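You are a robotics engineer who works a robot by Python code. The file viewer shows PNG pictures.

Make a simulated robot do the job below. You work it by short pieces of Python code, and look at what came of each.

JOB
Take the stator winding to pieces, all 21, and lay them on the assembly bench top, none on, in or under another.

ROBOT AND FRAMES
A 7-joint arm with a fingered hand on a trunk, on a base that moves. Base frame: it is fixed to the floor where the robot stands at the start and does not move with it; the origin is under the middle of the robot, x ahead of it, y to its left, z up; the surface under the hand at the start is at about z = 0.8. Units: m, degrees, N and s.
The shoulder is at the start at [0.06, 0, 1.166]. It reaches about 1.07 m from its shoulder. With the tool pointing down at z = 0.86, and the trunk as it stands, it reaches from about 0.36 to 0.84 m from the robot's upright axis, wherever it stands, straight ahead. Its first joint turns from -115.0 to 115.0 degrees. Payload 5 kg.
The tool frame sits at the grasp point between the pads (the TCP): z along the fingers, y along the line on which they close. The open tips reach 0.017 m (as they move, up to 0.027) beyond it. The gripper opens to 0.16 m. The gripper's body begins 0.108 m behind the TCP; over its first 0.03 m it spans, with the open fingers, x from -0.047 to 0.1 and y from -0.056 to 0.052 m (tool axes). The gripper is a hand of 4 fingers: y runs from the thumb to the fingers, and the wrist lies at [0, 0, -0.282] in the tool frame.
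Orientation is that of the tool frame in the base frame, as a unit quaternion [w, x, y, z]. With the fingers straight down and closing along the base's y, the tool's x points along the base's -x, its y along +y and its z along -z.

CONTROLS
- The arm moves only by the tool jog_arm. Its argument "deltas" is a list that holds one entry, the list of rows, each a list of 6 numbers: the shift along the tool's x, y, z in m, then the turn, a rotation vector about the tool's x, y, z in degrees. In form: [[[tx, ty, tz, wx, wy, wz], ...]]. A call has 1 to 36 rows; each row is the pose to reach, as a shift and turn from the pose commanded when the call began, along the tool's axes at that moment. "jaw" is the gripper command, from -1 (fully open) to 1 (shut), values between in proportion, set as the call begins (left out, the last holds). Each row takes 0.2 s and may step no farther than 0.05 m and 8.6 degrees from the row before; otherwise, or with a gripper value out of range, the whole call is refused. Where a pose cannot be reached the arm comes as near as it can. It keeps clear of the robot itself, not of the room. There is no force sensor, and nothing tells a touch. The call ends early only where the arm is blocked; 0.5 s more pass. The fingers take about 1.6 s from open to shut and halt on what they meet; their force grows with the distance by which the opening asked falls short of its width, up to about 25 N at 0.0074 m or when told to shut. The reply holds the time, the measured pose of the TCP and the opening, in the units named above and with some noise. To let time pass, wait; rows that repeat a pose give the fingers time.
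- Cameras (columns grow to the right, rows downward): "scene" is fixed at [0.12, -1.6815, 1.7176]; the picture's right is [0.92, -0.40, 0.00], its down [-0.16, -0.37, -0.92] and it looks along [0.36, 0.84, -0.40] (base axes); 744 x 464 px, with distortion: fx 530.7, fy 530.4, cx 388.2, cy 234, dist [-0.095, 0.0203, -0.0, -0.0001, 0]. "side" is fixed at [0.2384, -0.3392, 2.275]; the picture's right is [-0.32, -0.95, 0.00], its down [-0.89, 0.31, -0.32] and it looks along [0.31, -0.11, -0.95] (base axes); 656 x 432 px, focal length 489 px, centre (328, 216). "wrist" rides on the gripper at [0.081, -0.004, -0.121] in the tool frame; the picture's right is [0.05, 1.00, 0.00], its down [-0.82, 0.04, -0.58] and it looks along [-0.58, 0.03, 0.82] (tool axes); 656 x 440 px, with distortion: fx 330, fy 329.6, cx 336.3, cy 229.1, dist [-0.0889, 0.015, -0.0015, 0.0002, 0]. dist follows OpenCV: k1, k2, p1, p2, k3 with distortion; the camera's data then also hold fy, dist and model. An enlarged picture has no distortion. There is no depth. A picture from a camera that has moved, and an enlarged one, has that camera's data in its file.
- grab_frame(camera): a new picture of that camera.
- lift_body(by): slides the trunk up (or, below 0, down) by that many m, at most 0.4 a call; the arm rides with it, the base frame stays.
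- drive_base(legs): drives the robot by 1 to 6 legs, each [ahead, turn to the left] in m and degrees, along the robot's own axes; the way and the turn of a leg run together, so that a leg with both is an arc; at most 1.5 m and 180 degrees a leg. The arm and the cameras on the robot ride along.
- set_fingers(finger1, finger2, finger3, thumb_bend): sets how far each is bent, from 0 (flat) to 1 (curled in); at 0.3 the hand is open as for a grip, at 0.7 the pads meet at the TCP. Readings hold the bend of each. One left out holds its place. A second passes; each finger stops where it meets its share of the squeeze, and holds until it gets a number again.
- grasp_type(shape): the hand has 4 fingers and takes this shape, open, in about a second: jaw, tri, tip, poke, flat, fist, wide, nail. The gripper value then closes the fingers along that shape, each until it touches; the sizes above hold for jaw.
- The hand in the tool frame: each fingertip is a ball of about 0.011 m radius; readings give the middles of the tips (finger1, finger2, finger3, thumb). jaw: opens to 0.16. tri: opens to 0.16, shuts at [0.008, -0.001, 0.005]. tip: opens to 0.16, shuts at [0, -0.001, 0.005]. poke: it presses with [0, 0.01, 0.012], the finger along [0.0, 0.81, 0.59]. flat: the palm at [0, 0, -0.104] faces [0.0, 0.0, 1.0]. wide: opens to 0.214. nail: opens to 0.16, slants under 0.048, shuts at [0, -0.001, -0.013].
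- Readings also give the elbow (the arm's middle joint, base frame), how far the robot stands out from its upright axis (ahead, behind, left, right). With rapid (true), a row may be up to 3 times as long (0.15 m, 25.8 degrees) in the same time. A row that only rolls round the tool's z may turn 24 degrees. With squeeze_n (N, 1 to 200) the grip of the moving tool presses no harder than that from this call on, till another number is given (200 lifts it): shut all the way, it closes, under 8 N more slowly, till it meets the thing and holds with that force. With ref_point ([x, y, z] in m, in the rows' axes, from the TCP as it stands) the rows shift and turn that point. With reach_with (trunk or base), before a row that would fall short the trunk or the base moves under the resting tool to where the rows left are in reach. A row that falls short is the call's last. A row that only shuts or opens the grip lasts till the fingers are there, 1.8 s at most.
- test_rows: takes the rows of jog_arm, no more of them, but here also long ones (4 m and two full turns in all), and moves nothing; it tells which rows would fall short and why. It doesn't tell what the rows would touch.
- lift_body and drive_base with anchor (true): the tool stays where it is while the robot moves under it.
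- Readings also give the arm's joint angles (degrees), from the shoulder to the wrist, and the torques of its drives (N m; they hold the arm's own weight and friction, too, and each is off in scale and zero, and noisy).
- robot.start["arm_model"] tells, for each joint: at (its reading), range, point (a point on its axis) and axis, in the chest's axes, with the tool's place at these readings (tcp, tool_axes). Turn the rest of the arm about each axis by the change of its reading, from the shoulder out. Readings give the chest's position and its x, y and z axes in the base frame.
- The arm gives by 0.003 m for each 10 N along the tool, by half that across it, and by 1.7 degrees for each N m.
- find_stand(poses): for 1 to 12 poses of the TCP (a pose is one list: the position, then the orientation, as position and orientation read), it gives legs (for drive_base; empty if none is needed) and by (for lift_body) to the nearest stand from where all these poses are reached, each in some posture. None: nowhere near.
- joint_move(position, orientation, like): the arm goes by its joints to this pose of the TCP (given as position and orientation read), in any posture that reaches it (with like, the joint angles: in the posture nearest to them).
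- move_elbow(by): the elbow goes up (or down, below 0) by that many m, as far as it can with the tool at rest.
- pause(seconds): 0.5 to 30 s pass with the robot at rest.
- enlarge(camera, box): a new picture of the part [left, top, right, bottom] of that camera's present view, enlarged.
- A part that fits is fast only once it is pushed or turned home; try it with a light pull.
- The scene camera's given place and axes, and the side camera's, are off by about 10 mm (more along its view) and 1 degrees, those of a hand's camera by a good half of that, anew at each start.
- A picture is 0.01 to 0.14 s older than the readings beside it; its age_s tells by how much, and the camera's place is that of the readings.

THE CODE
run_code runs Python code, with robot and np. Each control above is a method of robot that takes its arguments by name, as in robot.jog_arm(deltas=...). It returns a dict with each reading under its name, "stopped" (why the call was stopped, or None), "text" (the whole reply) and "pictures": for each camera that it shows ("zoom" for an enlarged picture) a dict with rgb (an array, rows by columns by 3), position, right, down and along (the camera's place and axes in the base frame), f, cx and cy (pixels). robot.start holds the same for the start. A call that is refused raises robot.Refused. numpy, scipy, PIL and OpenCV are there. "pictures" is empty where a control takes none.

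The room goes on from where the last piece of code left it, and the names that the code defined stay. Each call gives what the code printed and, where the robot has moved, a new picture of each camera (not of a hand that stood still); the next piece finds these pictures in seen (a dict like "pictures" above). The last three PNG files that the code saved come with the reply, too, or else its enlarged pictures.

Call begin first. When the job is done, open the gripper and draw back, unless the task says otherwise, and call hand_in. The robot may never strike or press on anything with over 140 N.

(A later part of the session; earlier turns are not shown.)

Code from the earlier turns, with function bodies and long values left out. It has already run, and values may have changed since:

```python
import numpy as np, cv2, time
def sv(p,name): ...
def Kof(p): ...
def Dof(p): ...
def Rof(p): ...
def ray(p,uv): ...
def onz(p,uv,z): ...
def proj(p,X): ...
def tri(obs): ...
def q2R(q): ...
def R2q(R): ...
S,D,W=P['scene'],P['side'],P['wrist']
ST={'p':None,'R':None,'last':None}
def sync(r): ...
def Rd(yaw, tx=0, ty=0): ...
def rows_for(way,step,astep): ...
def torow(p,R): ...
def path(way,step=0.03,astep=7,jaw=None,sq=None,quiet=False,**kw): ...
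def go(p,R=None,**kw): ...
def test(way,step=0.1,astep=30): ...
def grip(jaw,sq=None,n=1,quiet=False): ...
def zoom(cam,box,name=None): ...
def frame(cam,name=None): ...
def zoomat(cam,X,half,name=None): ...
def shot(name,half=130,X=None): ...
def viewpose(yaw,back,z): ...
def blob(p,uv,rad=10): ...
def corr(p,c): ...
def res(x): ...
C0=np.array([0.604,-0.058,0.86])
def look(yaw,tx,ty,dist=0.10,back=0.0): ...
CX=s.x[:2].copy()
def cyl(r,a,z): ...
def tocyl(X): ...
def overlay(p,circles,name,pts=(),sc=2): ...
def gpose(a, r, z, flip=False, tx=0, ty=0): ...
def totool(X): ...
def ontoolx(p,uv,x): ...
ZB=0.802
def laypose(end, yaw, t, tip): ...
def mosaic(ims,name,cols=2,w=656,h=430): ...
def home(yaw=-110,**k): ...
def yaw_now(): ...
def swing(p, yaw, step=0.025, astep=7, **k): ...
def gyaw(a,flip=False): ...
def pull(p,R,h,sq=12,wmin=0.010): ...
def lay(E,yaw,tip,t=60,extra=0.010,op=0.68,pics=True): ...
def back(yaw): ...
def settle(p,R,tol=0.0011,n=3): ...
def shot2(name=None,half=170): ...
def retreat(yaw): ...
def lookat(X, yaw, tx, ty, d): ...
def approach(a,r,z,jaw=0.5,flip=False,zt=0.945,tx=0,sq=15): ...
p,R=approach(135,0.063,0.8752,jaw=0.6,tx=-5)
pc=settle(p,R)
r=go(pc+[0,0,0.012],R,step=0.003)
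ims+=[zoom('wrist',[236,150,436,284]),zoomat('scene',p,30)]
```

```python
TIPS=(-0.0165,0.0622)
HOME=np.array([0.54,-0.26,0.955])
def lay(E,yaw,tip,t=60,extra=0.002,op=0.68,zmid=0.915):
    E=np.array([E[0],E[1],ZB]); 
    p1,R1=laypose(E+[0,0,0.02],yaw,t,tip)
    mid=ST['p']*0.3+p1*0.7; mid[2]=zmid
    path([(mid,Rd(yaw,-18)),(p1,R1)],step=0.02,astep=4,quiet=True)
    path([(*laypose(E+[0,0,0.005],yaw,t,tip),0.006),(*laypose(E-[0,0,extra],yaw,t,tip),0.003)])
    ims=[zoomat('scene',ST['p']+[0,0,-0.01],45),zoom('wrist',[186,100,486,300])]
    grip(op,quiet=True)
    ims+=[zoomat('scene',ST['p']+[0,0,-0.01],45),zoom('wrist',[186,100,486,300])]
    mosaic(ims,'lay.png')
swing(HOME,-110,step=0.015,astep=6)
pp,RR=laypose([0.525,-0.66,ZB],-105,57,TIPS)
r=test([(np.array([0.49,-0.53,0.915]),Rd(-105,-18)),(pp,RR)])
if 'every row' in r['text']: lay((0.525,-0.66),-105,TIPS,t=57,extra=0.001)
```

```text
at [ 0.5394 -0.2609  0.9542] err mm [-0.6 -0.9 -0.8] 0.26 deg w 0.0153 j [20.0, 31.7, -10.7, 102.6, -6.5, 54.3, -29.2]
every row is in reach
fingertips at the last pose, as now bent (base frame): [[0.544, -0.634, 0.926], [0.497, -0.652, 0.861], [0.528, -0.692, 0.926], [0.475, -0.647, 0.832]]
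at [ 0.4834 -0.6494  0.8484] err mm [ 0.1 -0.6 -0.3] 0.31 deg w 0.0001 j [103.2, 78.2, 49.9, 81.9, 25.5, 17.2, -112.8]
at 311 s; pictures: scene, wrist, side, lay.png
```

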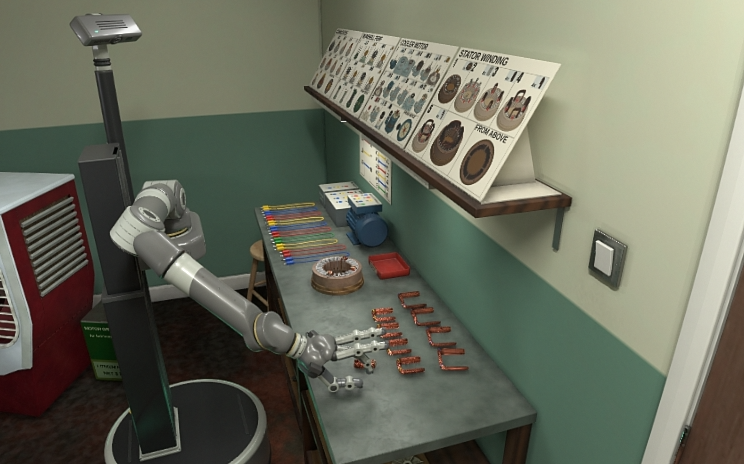

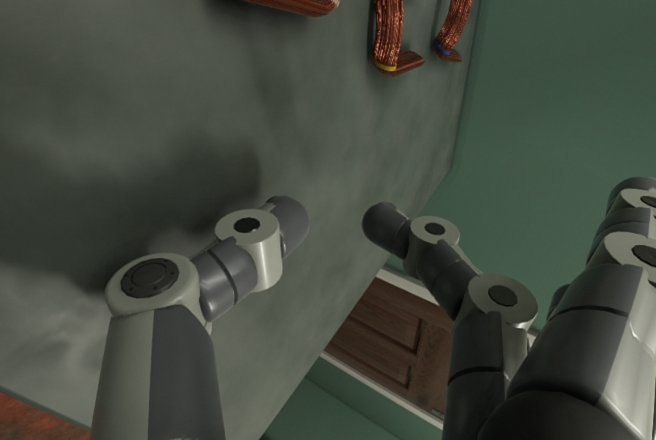

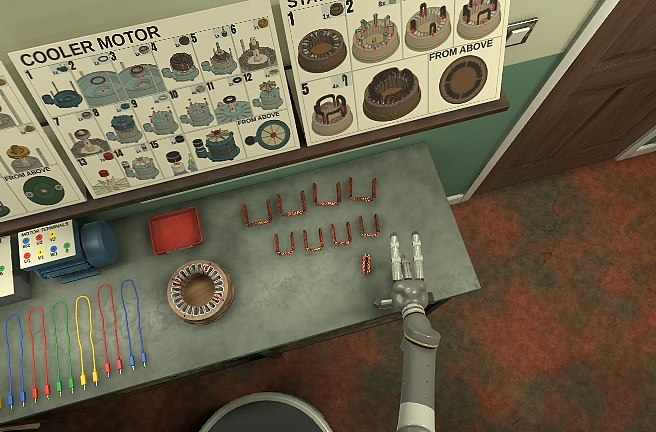

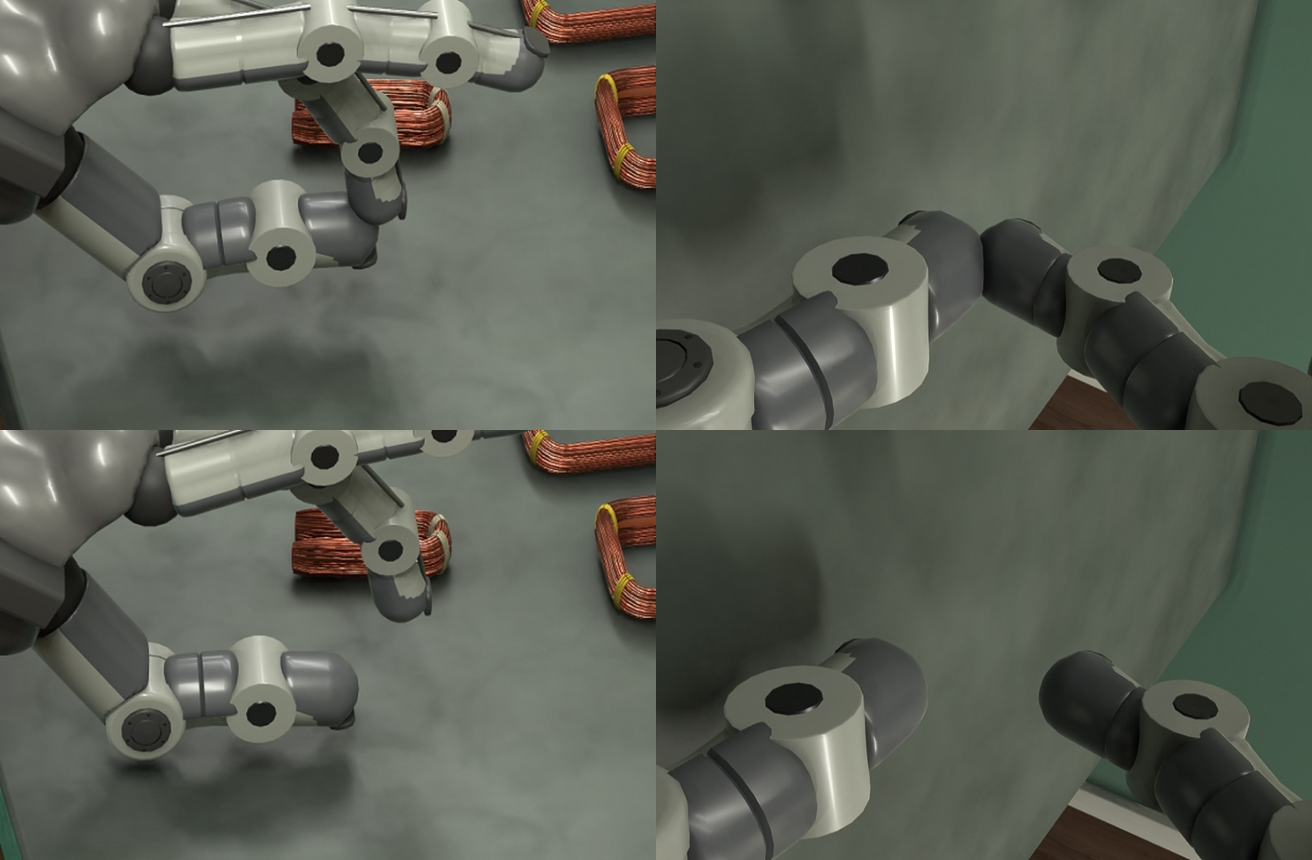

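```python
print(onz(D,[(366,254),(367,275)],0.81))
def back(yaw,zmid=0.93):
    retreat(yaw)
    mid=ST['p']*0.6+HOME*0.4; mid[2]=zmid
    path([(mid,Rd(yaw,-22)),(HOME,Rd(-110))],step=0.025,astep=5,quiet=True)
back(-105)
p,R=approach(225,0.063,0.8738,jaw=0.6,tx=-3); pc=settle(p,R); print(ST['last']['fingertips'])
ims=[zoom('wrist',[236,150,436,284]),zoomat('scene',p,30)]
grip(1,sq=9)
ims+=[zoom('wrist',[236,150,436,284])]
r=go(pc+[0,0,0.012],R,step=0.003); print(r['fingertips'])
ims+=[zoom('wrist',[236,150,436,284])]
mosaic(ims,'a.png')
```

```text
[[ 0.5582 -0.5731  0.81  ]
 [ 0.4955 -0.553   0.81  ]]
settled, err mm [ 0.4 -0.2 -0.2] cmd offset [0.3 0.3 0.9]
at [ 0.5628 -0.1055  0.8797] err mm [ 0.1  0.4 -0.1] 0.24 deg w 0.0325 j [-17.3, 42.0, -34.7, 108.3, 18.9, 47.6, 83.3]
settled, err mm [0.1 0.9 0.6] cmd offset [ 0.  -0.3  0.2]
[[0.0299, 0.1255, -0.0151], [0.0001, 0.0264, 0.006], [-0.03, 0.1247, -0.0149], [-0.0006, -0.0288, 0.0042]]
grip w 0.017 bend [0.15, 0.67, 0.14, 0.66] tips [[0.0299, 0.1103, -0.0029], [-0.0009, 0.0175, 0.005], [-0.0298, 0.1109, -0.0037], [0.0002, -0.0193, 0.003]] pos [0.5614, -0.1058, 0.8783] None
at [ 0.5625 -0.1075  0.8911] err mm [ 0.  -1.1  0. ] 0.24 deg w 0.0171 j [-17.9, 40.8, -35.6, 108.5, 17.6, 48.9, 83.4]
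[[0.0302, 0.0954, 0.0044], [-0.0009, 0.0175, 0.005], [-0.0299, 0.0948, 0.0036], [0.0002, -0.0193, 0.003]]
at 328 s; pictures: scene, wrist, side, a.png
```

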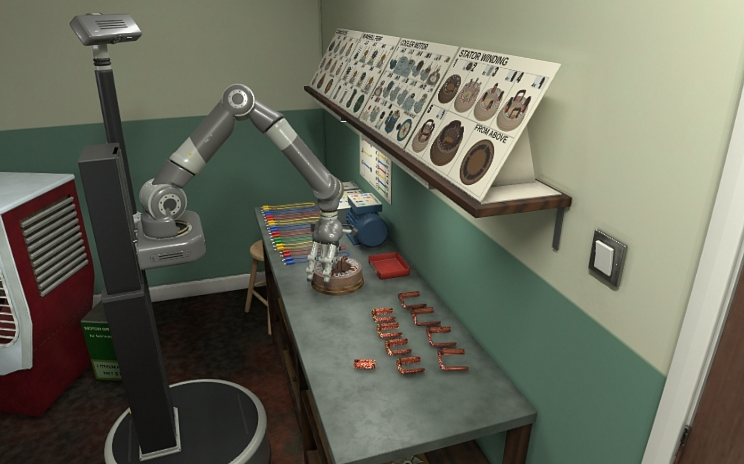

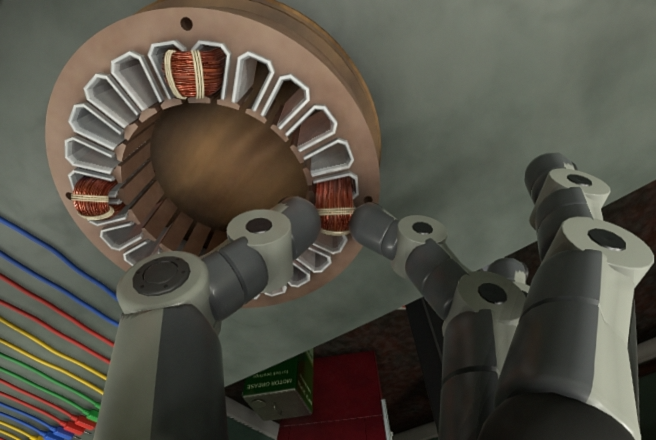

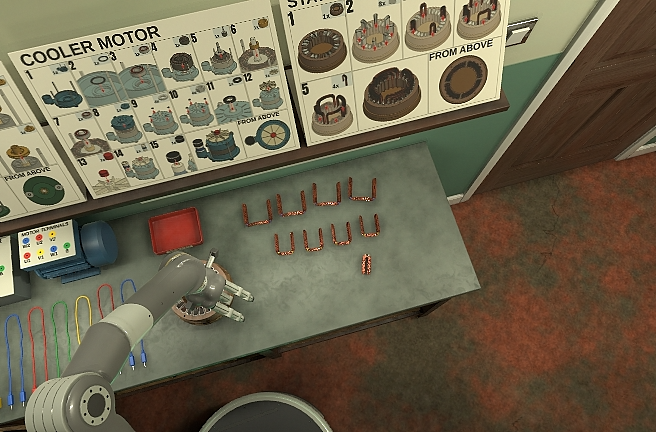

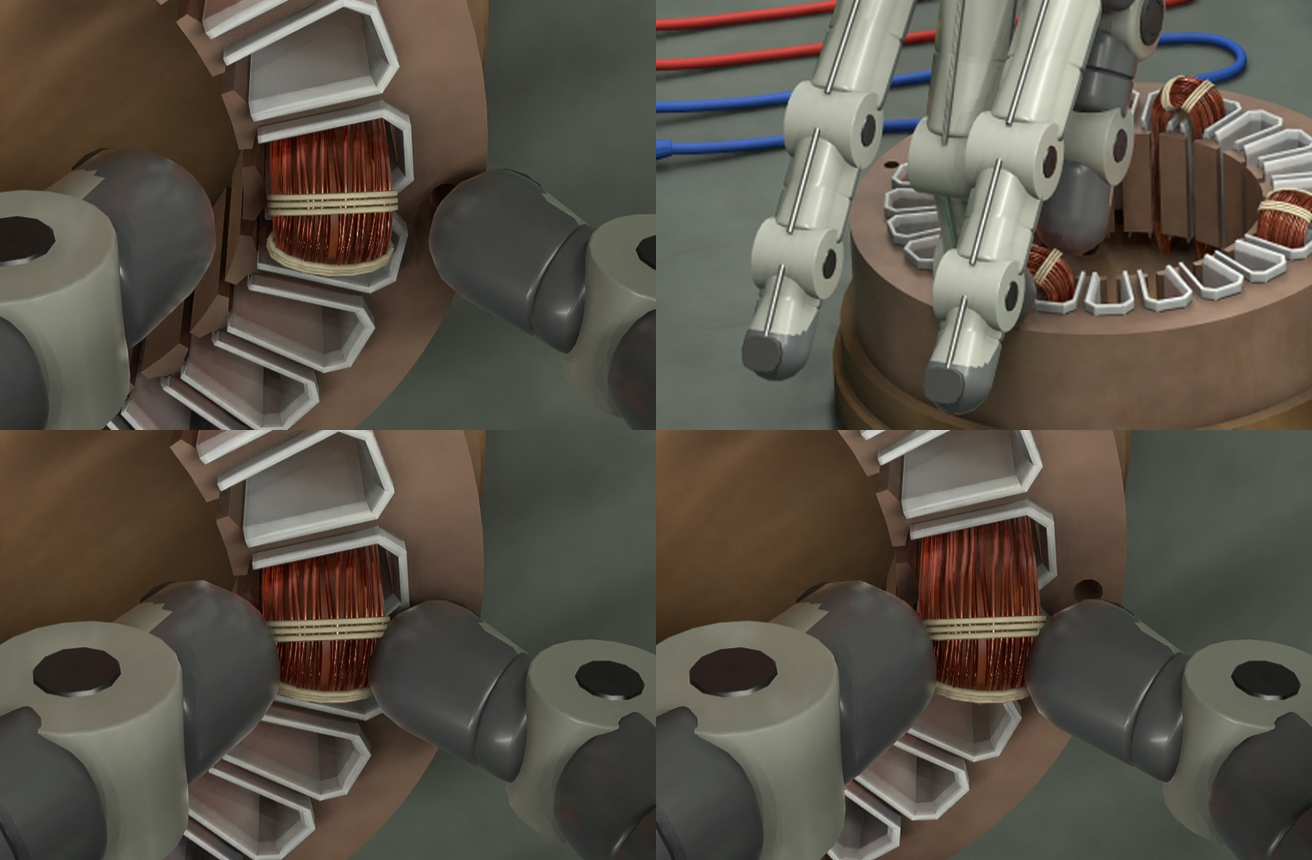

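```python
r=path([(pc+[0,0,0.055],R,0.006),(pc+[0,0,0.07],R,0.01)]); assert r['width']>0.01
TIPS=(-0.0135,0.0622)
def carry_small(E,yaw,tip,t0=3):
    # keep the hand's lean t0 so that the coil stays plumb
    y0=yaw_now(); p0=ST['p'].copy(); p1=np.array([0.54,-0.23,0.945]); n=int(abs(yaw-y0)//45)+1
    r=path([(p0+(p1-p0)*i/n,Rd(y0+(yaw-y0)*i/n,-t0)) for i in range(1,n+1)],step=0.015,astep=6); assert r['width']>0.01
    E=np.array([E[0],E[1],ZB]); p2,R2=laypose(E+[0,0,0.012],yaw,t0,tip)
    r=path([(np.array([0.53,-0.29,0.89]),R2),(p2,R2)],step=0.015); assert r['width']>0.01
    r=path([(*laypose(E+[0,0,0.003],yaw,t0,tip),0.004),(*laypose(E,yaw,t0,tip),0.0015)])
    return E
E=carry_small((0.545,-0.495),-100,TIPS)
mosaic([zoom('wrist',[236,130,436,264]),zoomat('scene',ST['p']-[0,0,0.02],45)],'a.png')
```

```text
at [ 0.5609 -0.106   0.9477] err mm [-1.6  0.4 -1.4] 0.24 deg w 0.0171 j [-20.9, 35.0, -39.6, 108.2, 11.2, 55.6, 84.4]
at [ 0.5384 -0.2293  0.9449] err mm [-1.6  0.7 -0.1] 0.13 deg w 0.0171 j [19.8, 29.3, -7.4, 108.5, -5.4, 46.4, -33.3]
at [ 0.5542 -0.4972  0.8774] err mm [-0.9 -0.4  0.6] 0.33 deg w 0.0 j [42.5, 56.5, -6.0, 68.6, -8.2, 61.9, -57.3]
Traceback (most recent call last):
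  File "code43", line 11, in <module>
    E=carry_small((0.545,-0.495),-100,TIPS)
  File "code43", line 8, in carry_small
    r=path([(np.array([0.53,-0.29,0.89]),R2),(p2,R2)],step=0.015); assert r['width']>0.01
                                                                          ^^^^^^^^^^^^^^^
AssertionError
at 340 s; pictures: scene, wrist, side
```

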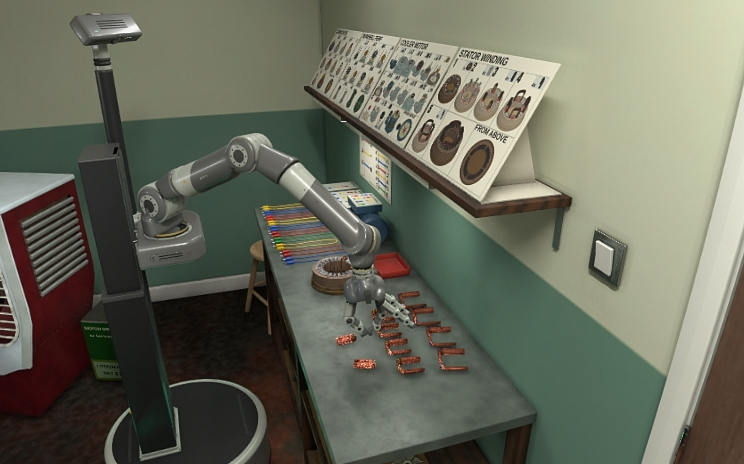

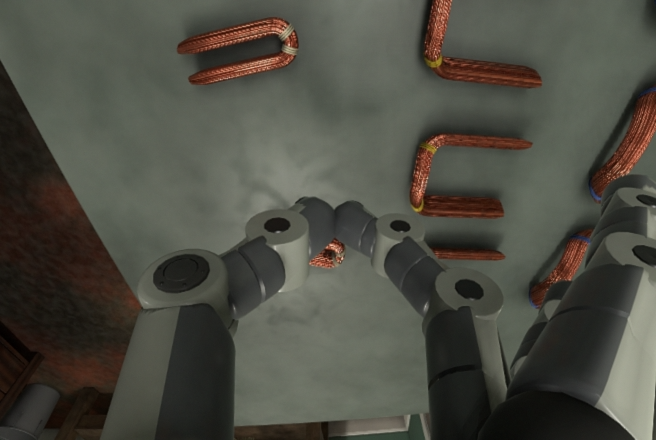

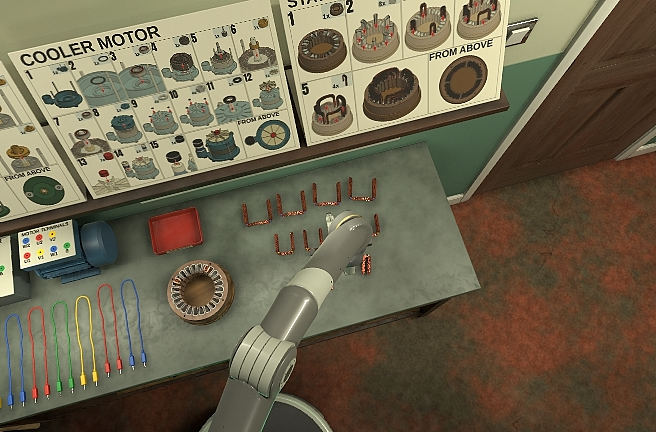

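```python
path([(ST['p']+[0,0,0.05],None),(HOME,Rd(-110))],step=0.025,jaw=0.6,quiet=True)
p,R=approach(315,0.063,0.8735,jaw=0.6,tx=-3); pc=settle(p,R); print(ST['last']['fingertips'])
ims=[zoom('wrist',[281,180,391,254])]
grip(1,sq=9)
ims+=[zoom('wrist',[281,180,391,254])]
r=go(pc+[0,0,0.010],R,step=0.003); print(r['fingertips'],r['time'])
ims+=[zoom('wrist',[281,180,391,254])]
for i in range(3):
    r=robot.pause(seconds=4); print(r['time'],r['width'],r['fingertips'])
    ims+=[zoom('wrist',[281,180,391,254])]
mosaic(ims,'a.png',cols=3,w=500,h=336)
```

```text
settled, err mm [ 0.6 -0.3 -0.7] cmd offset [ 1.3 -0.6 -0.7]
at [ 0.6547 -0.1003  0.8766] err mm [ 1.1 -0.2 -1.2] 0.21 deg w 0.0306 j [0.0, 44.4, -12.2, 94.0, -1.2, 46.7, 11.7]
settled, err mm [-0.7 -0.6 -2.5] cmd offset [-0.  -1.  -2.1]
[[0.0298, 0.1245, -0.0151], [-0.0007, 0.0254, 0.0061], [-0.0306, 0.125, -0.015], [0.0005, -0.0291, 0.0043]]
grip w 0.021 bend [0.1, 0.63, 0.11, 0.67] tips [[0.0294, 0.1146, -0.0057], [0.001, 0.0243, 0.0062], [-0.03, 0.115, -0.0074], [-0.0002, -0.0177, 0.0028]] pos [0.652, -0.1003, 0.8762] None
at [ 0.651  -0.0989  0.8873] err mm [-1.3  1.6  0.8] 0.11 deg w 0.0144 j [-0.3, 43.3, -12.4, 94.5, -1.6, 47.4, 11.6]
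[[0.0301, 0.1032, -0.0005], [0.0002, 0.0148, 0.004], [-0.0303, 0.1031, 0.0012], [0.0002, -0.0122, 0.002]] 352.5
356.5 0.0057 [[0.0293, 0.095, 0.0038], [0.0008, 0.0125, 0.0056], [-0.0296, 0.0948, 0.0042], [0.0001, -0.0085, 0.0023]]
360.5 0.0057 [[0.0293, 0.095, 0.0038], [0.0008, 0.0125, 0.0056], [-0.0296, 0.0948, 0.0042], [0.0001, -0.0085, 0.0023]]
364.5 0.0057 [[0.0293, 0.095, 0.0038], [0.0008, 0.0125, 0.0056], [-0.0296, 0.0948, 0.0042], [0.0001, -0.0085, 0.0023]]
at 365 s; pictures: scene, wrist, side, a.png
```

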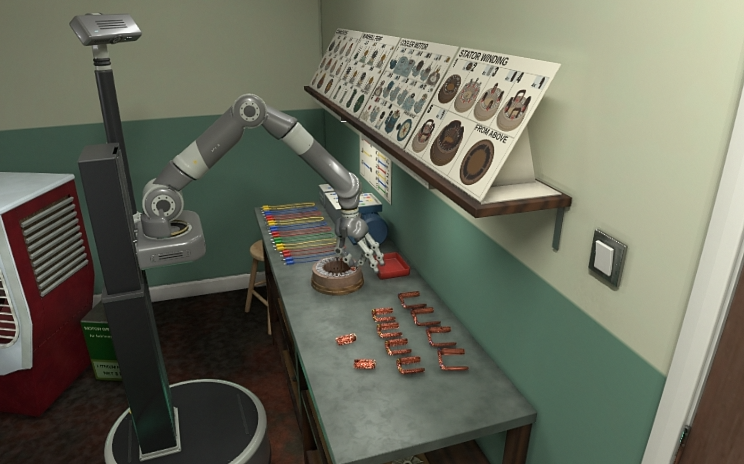

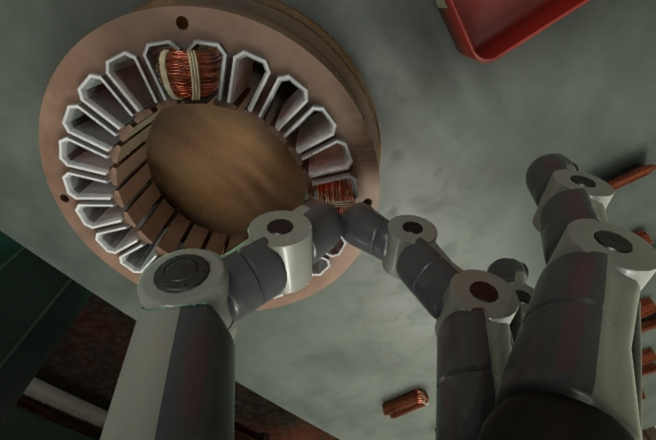

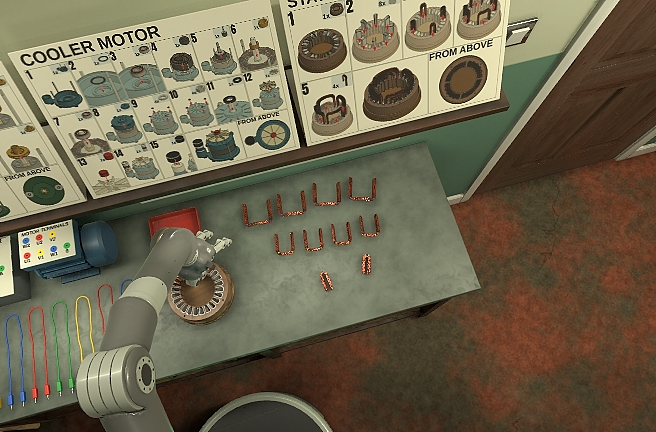

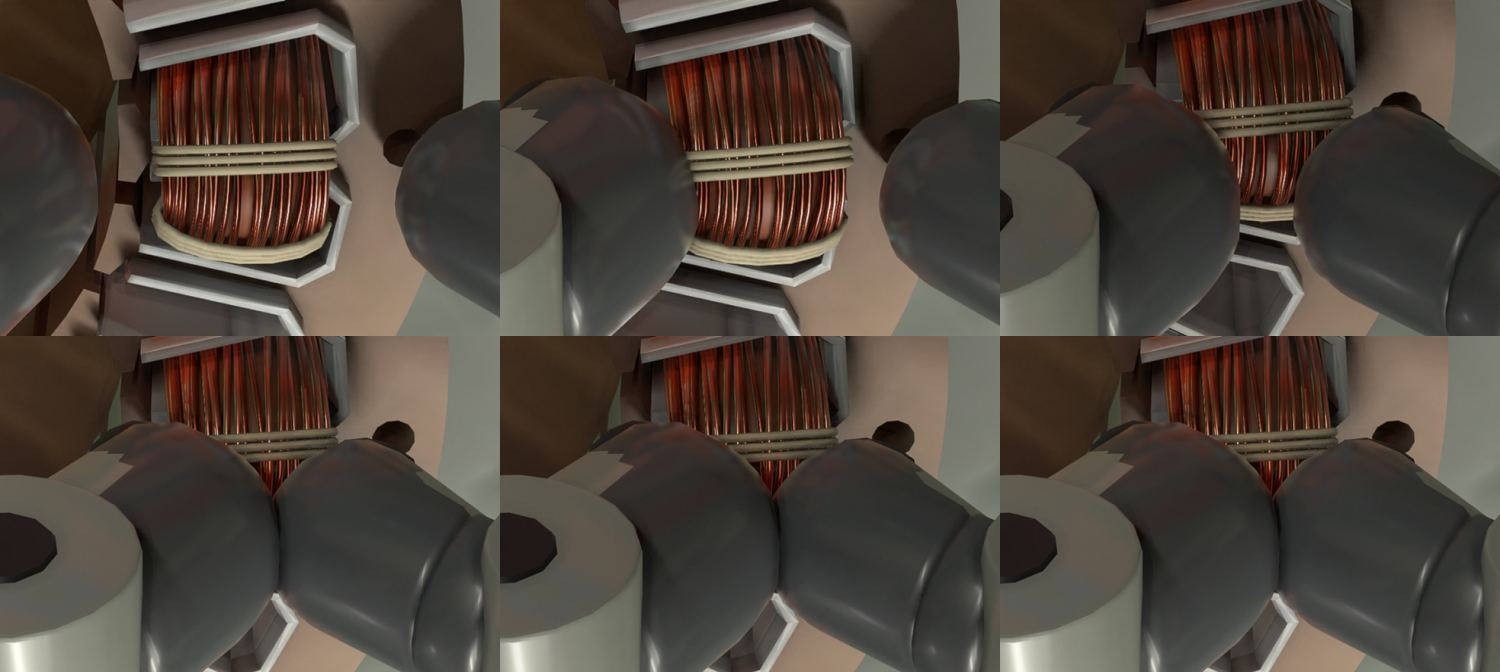

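```python
def settle(p,R,tol=0.0009,n=2,quiet=False):
    ST['last']=robot.pause(seconds=0.5)
    for i in range(n):
        e=np.array(ST['last']['position'])-p
        if np.linalg.norm(e)<tol: break
        go(ST['p']-0.6*e,R,quiet=True); ST['last']=robot.pause(seconds=0.5)
    e=np.array(ST['last']['position'])-p
    if not quiet: print('settled, err mm',np.round(e*1000,1),'cmd offset',np.round((ST['p']-p)*1000,1))
    return ST['p'].copy()
go(p+[0,0,0.016],R,step=0.004); grip(0.6,sq=15)
go(p+[0,0,0.004],R,step=0.003); pc=settle(p+[0,0,0.004],R)
pc=pc-[0,0,0.004]; go(pc,R,step=0.002); r=robot.pause(seconds=0.5); print(r['position'],p,r['fingertips'])
ims=[zoom('wrist',[281,180,391,254])]
grip(1,sq=12)
ims+=[zoom('wrist',[281,180,391,254])]
r=go(pc+[0,0,0.010],R,step=0.003); print(r['fingertips'],r['time'])
ims+=[zoom('wrist',[281,180,391,254])]
for i in range(3):
    r=robot.pause(seconds=5); print(r['time'],r['width'],r['fingertips'])
    ims+=[zoom('wrist',[281,180,391,254])]
mosaic(ims,'a.png',cols=3,w=500,h=336)
```

```text
at [ 0.6509 -0.0995  0.8941] err mm [-1.4  0.  -0.4] 0.24 deg w 0.0 j [-0.5, 42.4, -12.6, 94.9, -2.0, 48.1, 11.6]
grip w 0.0314 bend [0.01, 0.62, 0.01, 0.62] tips [[0.0295, 0.1258, -0.0147], [0.0002, 0.0263, 0.0054], [-0.0304, 0.1253, -0.015], [0.0, -0.0282, 0.0047]] pos [0.6508, -0.0995, 0.8939] None
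at [ 0.6524 -0.0985  0.8835] err mm [0.1 1.  1. ] 0.21 deg w 0.0314 j [-0.3, 43.8, -12.3, 94.2, -1.5, 47.3, 11.8]
settled, err mm [-1.   1.8  1.3] cmd offset [-0.  -0.4  0.1]
at [ 0.6517 -0.0983  0.8784] err mm [-0.6  1.6 -0.2] 0.06 deg w 0.0314 j [-0.2, 44.1, -12.2, 94.4, -1.2, 46.6, 11.9]
[0.6516, -0.0982, 0.8785] [ 0.6523 -0.0995  0.8785] [[0.0295, 0.1258, -0.0147], [0.0002, 0.0263, 0.0054], [-0.0304, 0.1253, -0.015], [-0.0003, -0.0292, 0.0042]]
grip w 0.0192 bend [0.11, 0.63, 0.11, 0.67] tips [[0.0298, 0.1146, -0.0058], [0.0, 0.0251, 0.0065], [-0.0297, 0.1139, -0.0056], [-0.0002, -0.0177, 0.0046]] pos [0.6517, -0.0983, 0.8785] None
at [ 0.652  -0.0983  0.8888] err mm [-0.3  1.6  0.2] 0.11 deg w 0.0097 j [-0.4, 43.1, -12.5, 94.5, -1.7, 47.7, 11.7]
[[0.0298, 0.0993, 0.0031], [-0.0001, 0.0109, 0.0038], [-0.0303, 0.0979, 0.0032], [0.0001, -0.0077, 0.0006]] 374.3
379.3 0.0001 [[0.0299, 0.0947, 0.0052], [-0.0004, 0.011, 0.0073], [-0.0298, 0.0954, 0.0045], [-0.0004, -0.0084, 0.0039]]
384.3 0.0001 [[0.0299, 0.0947, 0.0052], [-0.0004, 0.011, 0.0073], [-0.0298, 0.0954, 0.0045], [-0.0004, -0.0084, 0.0039]]
389.3 0.0001 [[0.0299, 0.0947, 0.0052], [-0.0004, 0.011, 0.0073], [-0.0298, 0.0954, 0.0045], [-0.0004, -0.0084, 0.0039]]
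at 389 s; pictures: scene, wrist, side, a.png
```

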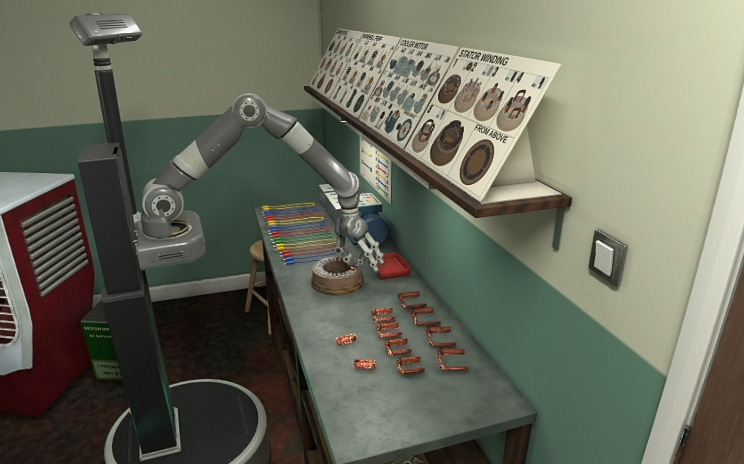

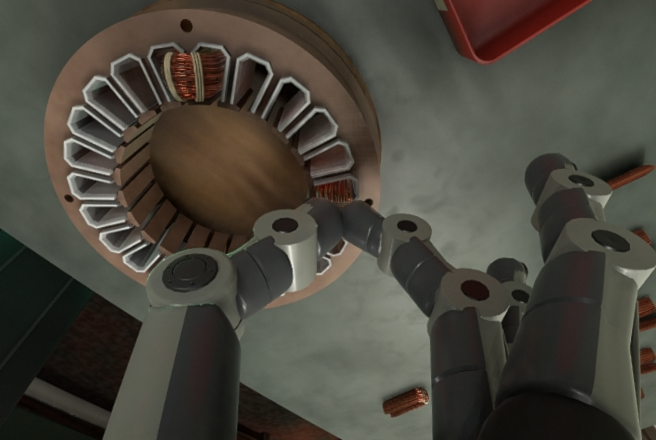

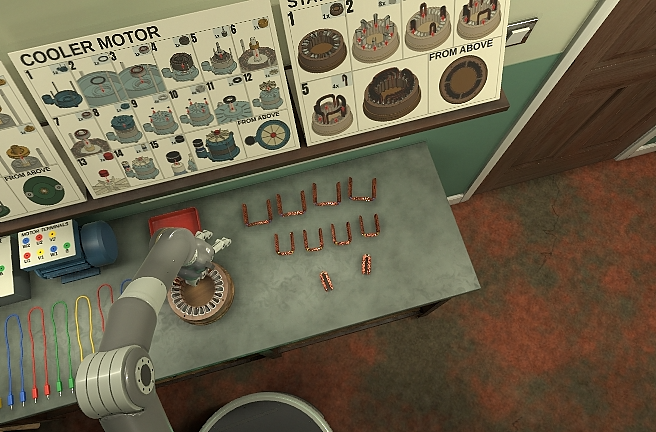

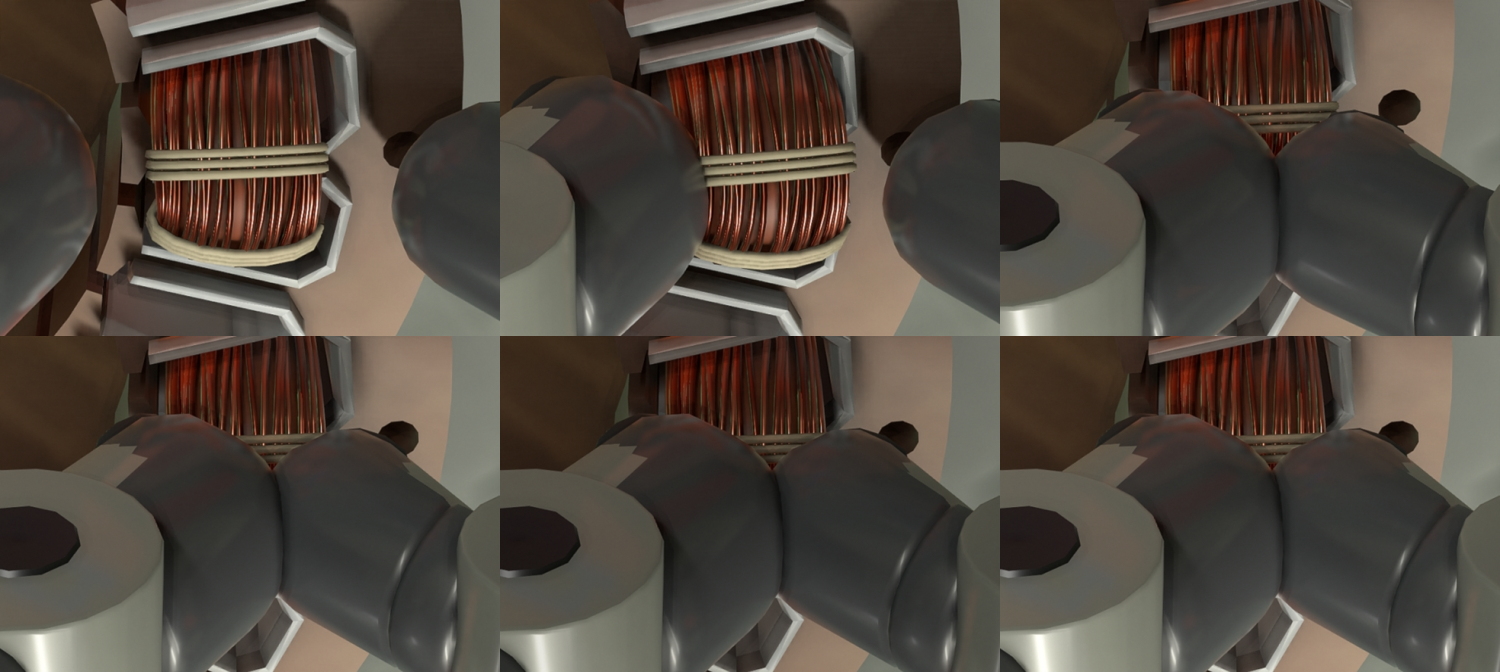

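```python
go(p+[0,0,0.016],R,step=0.004); grip(0.68,sq=15)
p,R=gpose(315,0.0625,0.8745,tx=-6)
path([(p+[0,0,0.012],R),(p+[0,0,0.004],R)],step=0.003); pc=settle(p+[0,0,0.004],R)
pc=pc-[0,0,0.004]; go(pc,R,step=0.002); r=robot.pause(seconds=0.5); print(r['position'],p,r['fingertips'])
ims=[zoom('wrist',[281,180,391,254])]
r=grip(1,sq=12)
ims+=[zoom('wrist',[281,180,391,254])]
if r['fingertips'][1][1]<0.021:
    r=go(pc+[0,0,0.010],R,step=0.003); print(r['fingertips'],r['time'])
    ims+=[zoom('wrist',[281,180,391,254])]
    for i in range(3):
        r=robot.pause(seconds=5); print(r['time'],r['width'],r['fingertips'])
        ims+=[zoom('wrist',[281,180,391,254])]
mosaic(ims,'a.png',cols=3,w=500,h=336)
```

```text
at [ 0.6514 -0.0973  0.8958] err mm [-0.9  2.2  1.3] 0.16 deg w 0.0001 j [-0.6, 42.4, -12.6, 94.7, -2.0, 48.4, 11.7]
grip w 0.025 bend [0.01, 0.64, 0.02, 0.63] tips [[0.0292, 0.1258, -0.0146], [-0.0002, 0.0228, 0.0059], [-0.0306, 0.1234, -0.0142], [-0.0004, -0.0254, 0.0038]] pos [0.6513, -0.0974, 0.8957] None
at [ 0.6519 -0.0987  0.8845] err mm [0.1 0.3 0.9] 0.31 deg w 0.0252 j [-2.1, 42.5, -13.5, 97.2, -1.2, 42.6, 14.5]
settled, err mm [0.3 0.5 0.6] cmd offset [0. 0. 0.]
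at [ 0.6503 -0.0978  0.8803] err mm [-1.5  1.2  0.7] 0.31 deg w 0.0252 j [-2.1, 42.8, -13.4, 97.2, -1.0, 42.2, 14.6]
[0.6503, -0.0979, 0.8804] [ 0.6518 -0.099   0.8796] [[0.0292, 0.1258, -0.0146], [-0.0002, 0.0228, 0.0059], [-0.0295, 0.1242, -0.0155], [-0.0004, -0.0254, 0.0038]]
grip w 0.0147 bend [0.13, 0.68, 0.13, 0.66] tips [[0.0297, 0.1108, -0.003], [-0.0004, 0.0143, 0.0057], [-0.0296, 0.1108, -0.0038], [0.0, -0.02, 0.0046]] pos [0.6503, -0.0978, 0.8803] None
at [ 0.6519 -0.0992  0.8901] err mm [ 0.1 -0.2  0.5] 0.31 deg w 0.0138 j [-2.2, 41.9, -13.6, 97.1, -1.5, 43.4, 14.4]
[[0.0305, 0.0948, 0.0053], [-0.0004, 0.0143, 0.0057], [-0.0305, 0.0995, 0.0026], [0.0, -0.02, 0.0046]] 397.0
402.0 0.0138 [[0.0298, 0.0938, 0.0049], [-0.0004, 0.0143, 0.0057], [-0.0304, 0.095, 0.0053], [0.0, -0.02, 0.0046]]
407.0 0.0138 [[0.0298, 0.0938, 0.0049], [-0.0004, 0.0143, 0.0057], [-0.0304, 0.095, 0.0053], [0.0, -0.02, 0.0046]]
412.0 0.0142 [[0.0298, 0.0938, 0.0049], [-0.0002, 0.0158, 0.0063], [-0.0304, 0.095, 0.0053], [-0.0012, -0.0191, 0.0027]]
at 412 s; pictures: scene, wrist, side, a.png
```

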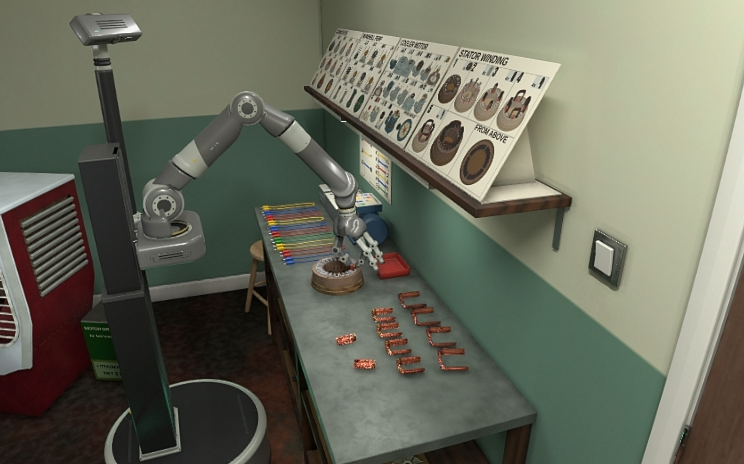

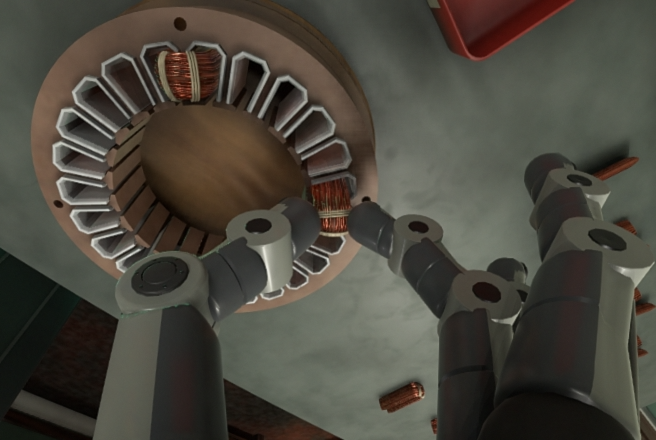

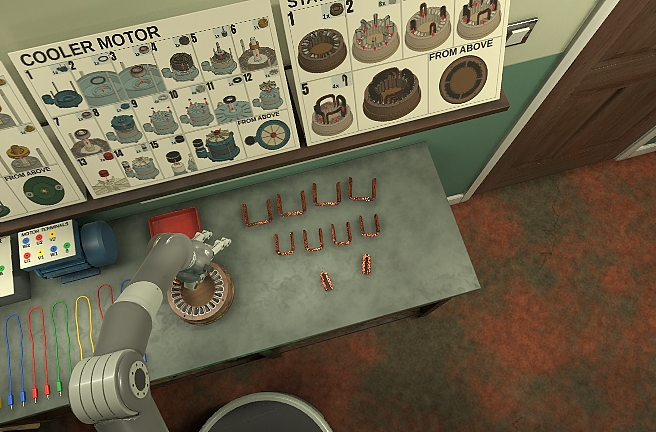

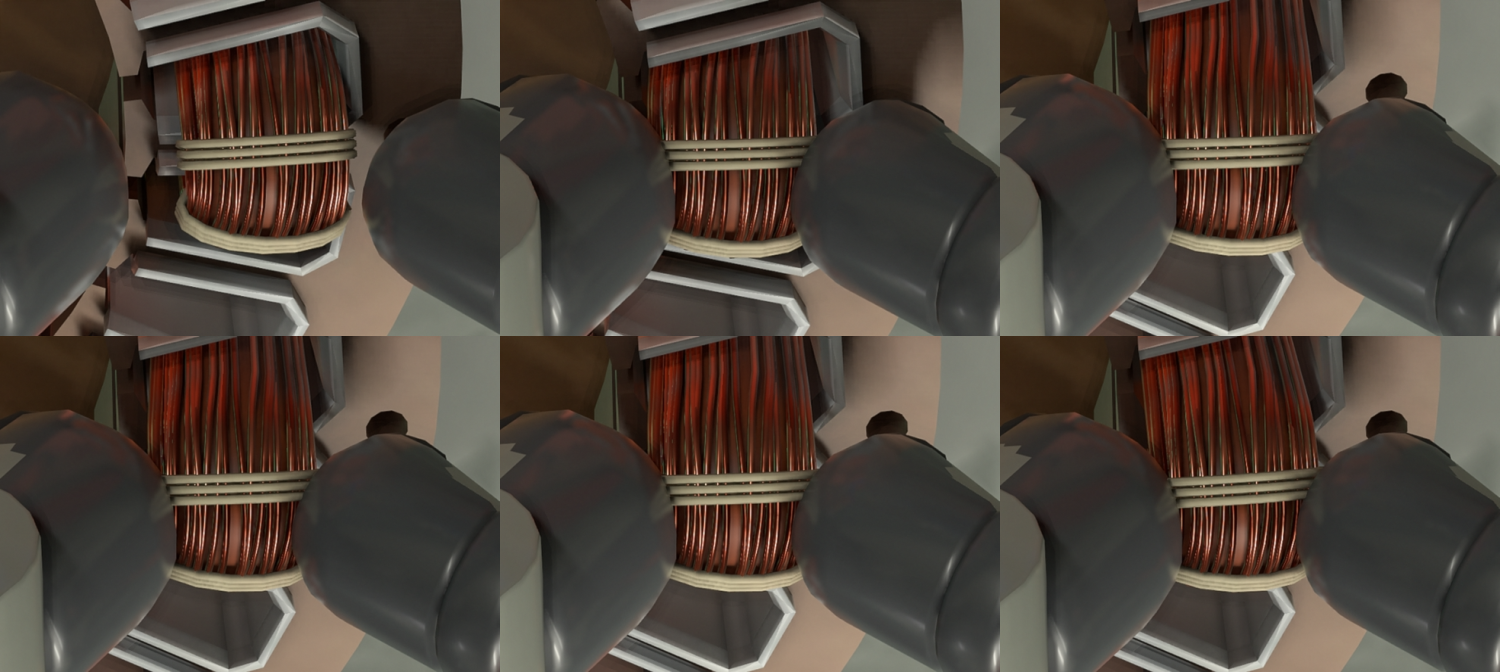

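```python
go(pc+[0,0,0.001],R,step=0.003); grip(0.68,sq=15)
T0=2
p,R=gpose(315,0.0627,0.8748,tx=-T0)
path([(p+[0,0,0.004],R)],step=0.003); pc=settle(p+[0,0,0.004],R)
pc=pc-[0,0,0.004]; go(pc,R,step=0.002); r=robot.pause(seconds=0.5); print(r['position'],p)
TIPS=(-0.0125,0.0632)
def quick_way(pc,E,yaw,t0,tip,hl=0.07):
    E=np.array([E[0],E[1],ZB]); R0=ST['R']; y0=yaw_now()
    way=[(pc+[0,0,h],R0) for h in (0.003,0.009,0.018,0.03,0.044,0.058,hl,hl+0.002)]
    p0=way[-1][0]; p2,R2=laypose(E+[0,0,0.008],yaw,t0,tip)
    n=int(max(np.ceil(np.linalg.norm(p2-p0)/0.036),np.ceil(abs(yaw-y0)/8)))
    for i in range(1,n+1):
        q=p0+(p2-p0)*i/n; d=np.hypot(*(q[:2]-CX))
        L=np.hypot(*(p2[:2]-CX)); f=np.clip((d-0.125)/(L-0.125),0,1)
        q[2]=p0[2]+(p2[2]-p0[2])*f; way.append((q,Rd(y0+(yaw-y0)*i/n,-t0)))
    way+=[laypose(E+[0,0,h],yaw,t0,tip) for h in (0.004,0.001,-0.001)]
    return way,E
def pivot_way(E,yaw,t0,t1,tip,n=12):
    return [laypose(E-[0,0,0.001],yaw,t0+(t1-t0)*i/n,tip) for i in range(1,n+1)]
YW=-85
way,E=quick_way(pc,(0.55,-0.32),YW,T0,TIPS)
for w_ in way: print(w_[0])
test(way+pivot_way(E,YW,T0,55,TIPS));
```

```text
at [ 0.6517 -0.0973  0.8808] err mm [-0.1  1.7  0.2] 0.31 deg w 0.0142 j [-2.1, 42.8, -13.4, 97.2, -1.0, 42.3, 14.7]
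grip w 0.0239 bend [0.03, 0.64, 0.03, 0.64] tips [[0.0299, 0.1235, -0.0131], [0.0004, 0.0232, 0.0067], [-0.0304, 0.1234, -0.013], [-0.0003, -0.0248, 0.0035]] pos [0.6517, -0.0972, 0.881] None
at [ 0.6518 -0.0979  0.884 ] err mm [-0.4  1.5  0.2] 0.06 deg w 0.0237 j [0.1, 43.9, -12.1, 93.6, -1.8, 48.8, 11.2]
settled, err mm [-0.3  0.3 -0. ] cmd offset [ 0.9 -0.9  0.7]
at [ 0.6516 -0.1001  0.8804] err mm [-1.5  0.2 -0.1] 0.06 deg w 0.0236 j [0.3, 44.4, -12.0, 93.4, -1.6, 48.4, 11.0]
[0.6517, -0.0999, 0.8805] [ 0.6522 -0.0994  0.8798]
[ 0.6531 -0.1003  0.8835]
[ 0.6531 -0.1003  0.8895]
[ 0.6531 -0.1003  0.8985]
[ 0.6531 -0.1003  0.9105]
[ 0.6531 -0.1003  0.9245]
[ 0.6531 -0.1003  0.9385]
[ 0.6531 -0.1003  0.9505]
[ 0.6531 -0.1003  0.9525]
[ 0.6398 -0.1315  0.9525]
[ 0.6266 -0.1628  0.9525]
[ 0.6133 -0.1941  0.946 ]
[ 0.6    -0.2253  0.9286]
[ 0.5868 -0.2566  0.9105]
[ 0.5735 -0.2878  0.8922]
[ 0.5602 -0.3191  0.8736]
[ 0.5602 -0.3191  0.8696]
[ 0.5602 -0.3191  0.8666]
[ 0.5602 -0.3191  0.8646]
every row is in reach
fingertips at the last pose, as now bent (base frame): [[0.562, -0.289, 0.957], [0.524, -0.322, 0.862], [0.566, -0.348, 0.958], [0.495, -0.325, 0.823]]
at 419 s; pictures: scene, wrist, side
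```

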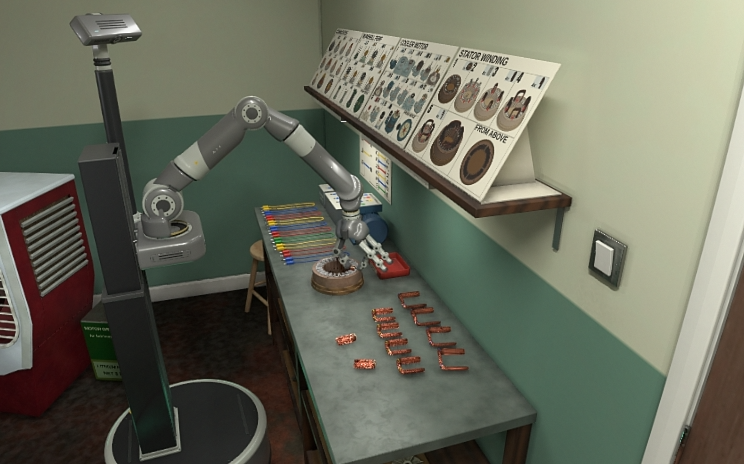

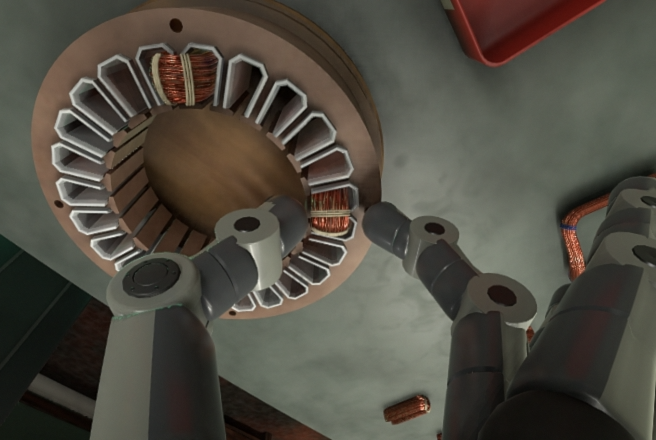

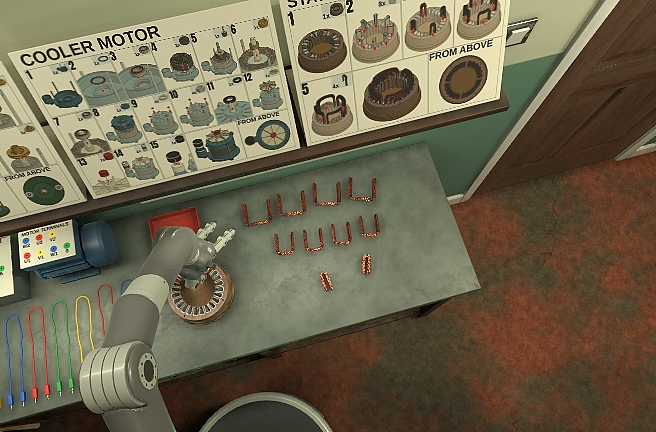

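```python
r=grip(1,sq=12)
assert r['fingertips'][1][1]<0.021 and r['width']>0.011
r=path(way,step=0.049,astep=8.5)
ims=[zoom('wrist',[236,130,436,264]),zoomat('scene',ST['p']-[0,0,0.02],45)]
mosaic(ims,'a.png')
```

```text
grip w 0.0125 bend [0.13, 0.67, 0.12, 0.67] tips [[0.0296, 0.1119, -0.0055], [0.0, 0.0161, 0.0063], [-0.0303, 0.1121, -0.0048], [-0.0004, -0.0194, 0.0041]] pos [0.6518, -0.0999, 0.8804] None
at [ 0.5592 -0.3188  0.8635] err mm [-1.   0.3 -1.1] 0.21 deg w 0.0002 j [32.6, 44.7, -0.8, 94.8, -8.9, 45.4, -52.1]
at 424 s; pictures: scene, wrist, side, a.png
```

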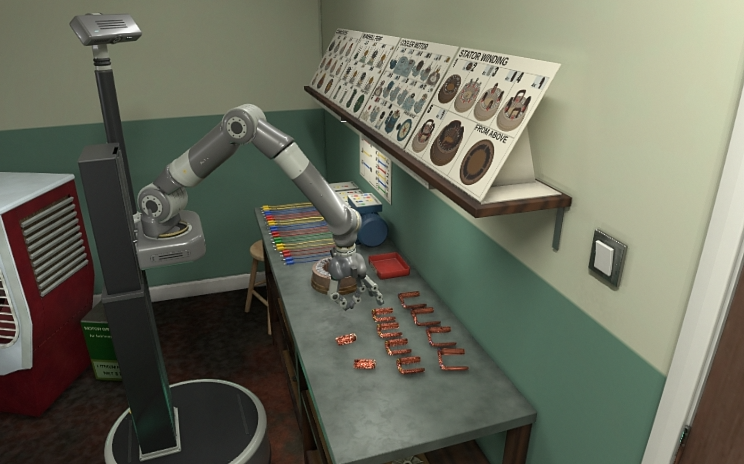

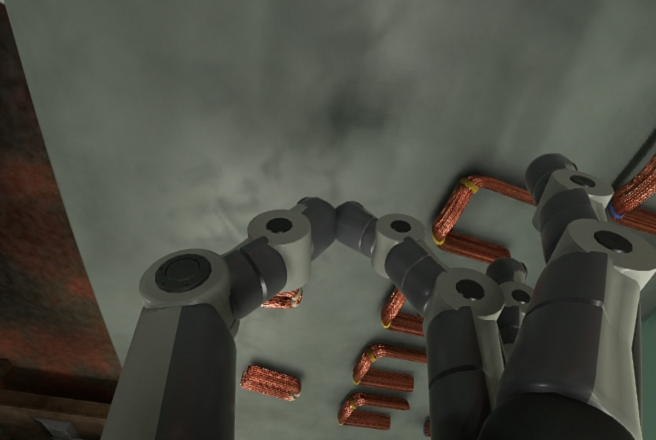

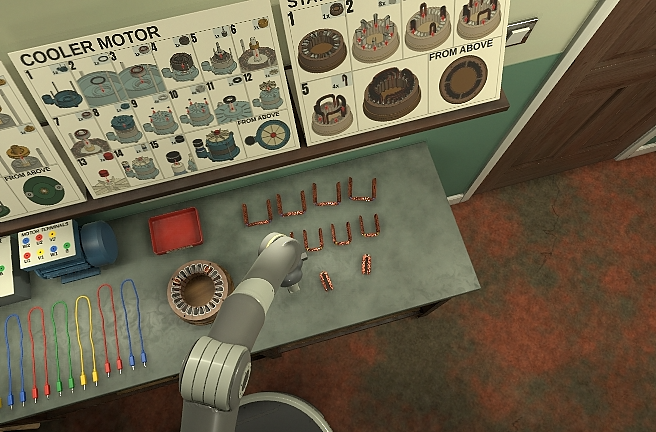

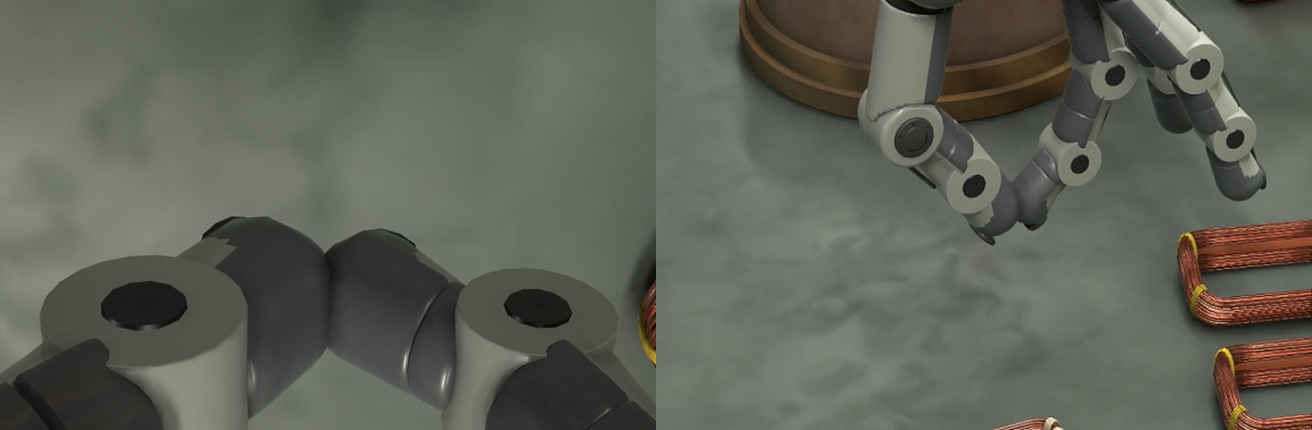

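```python
path([(ST['p']+[0,0,0.06],None),(HOME+[0,-0.04,0],Rd(-110))],step=0.025,jaw=0.68,quiet=True)
zoomat('side',C0,50,'a.png'); zoomat('scene',C0,50,'b.png');
```

```text
at 426 s; pictures: scene, wrist, side, a.png, b.png
```

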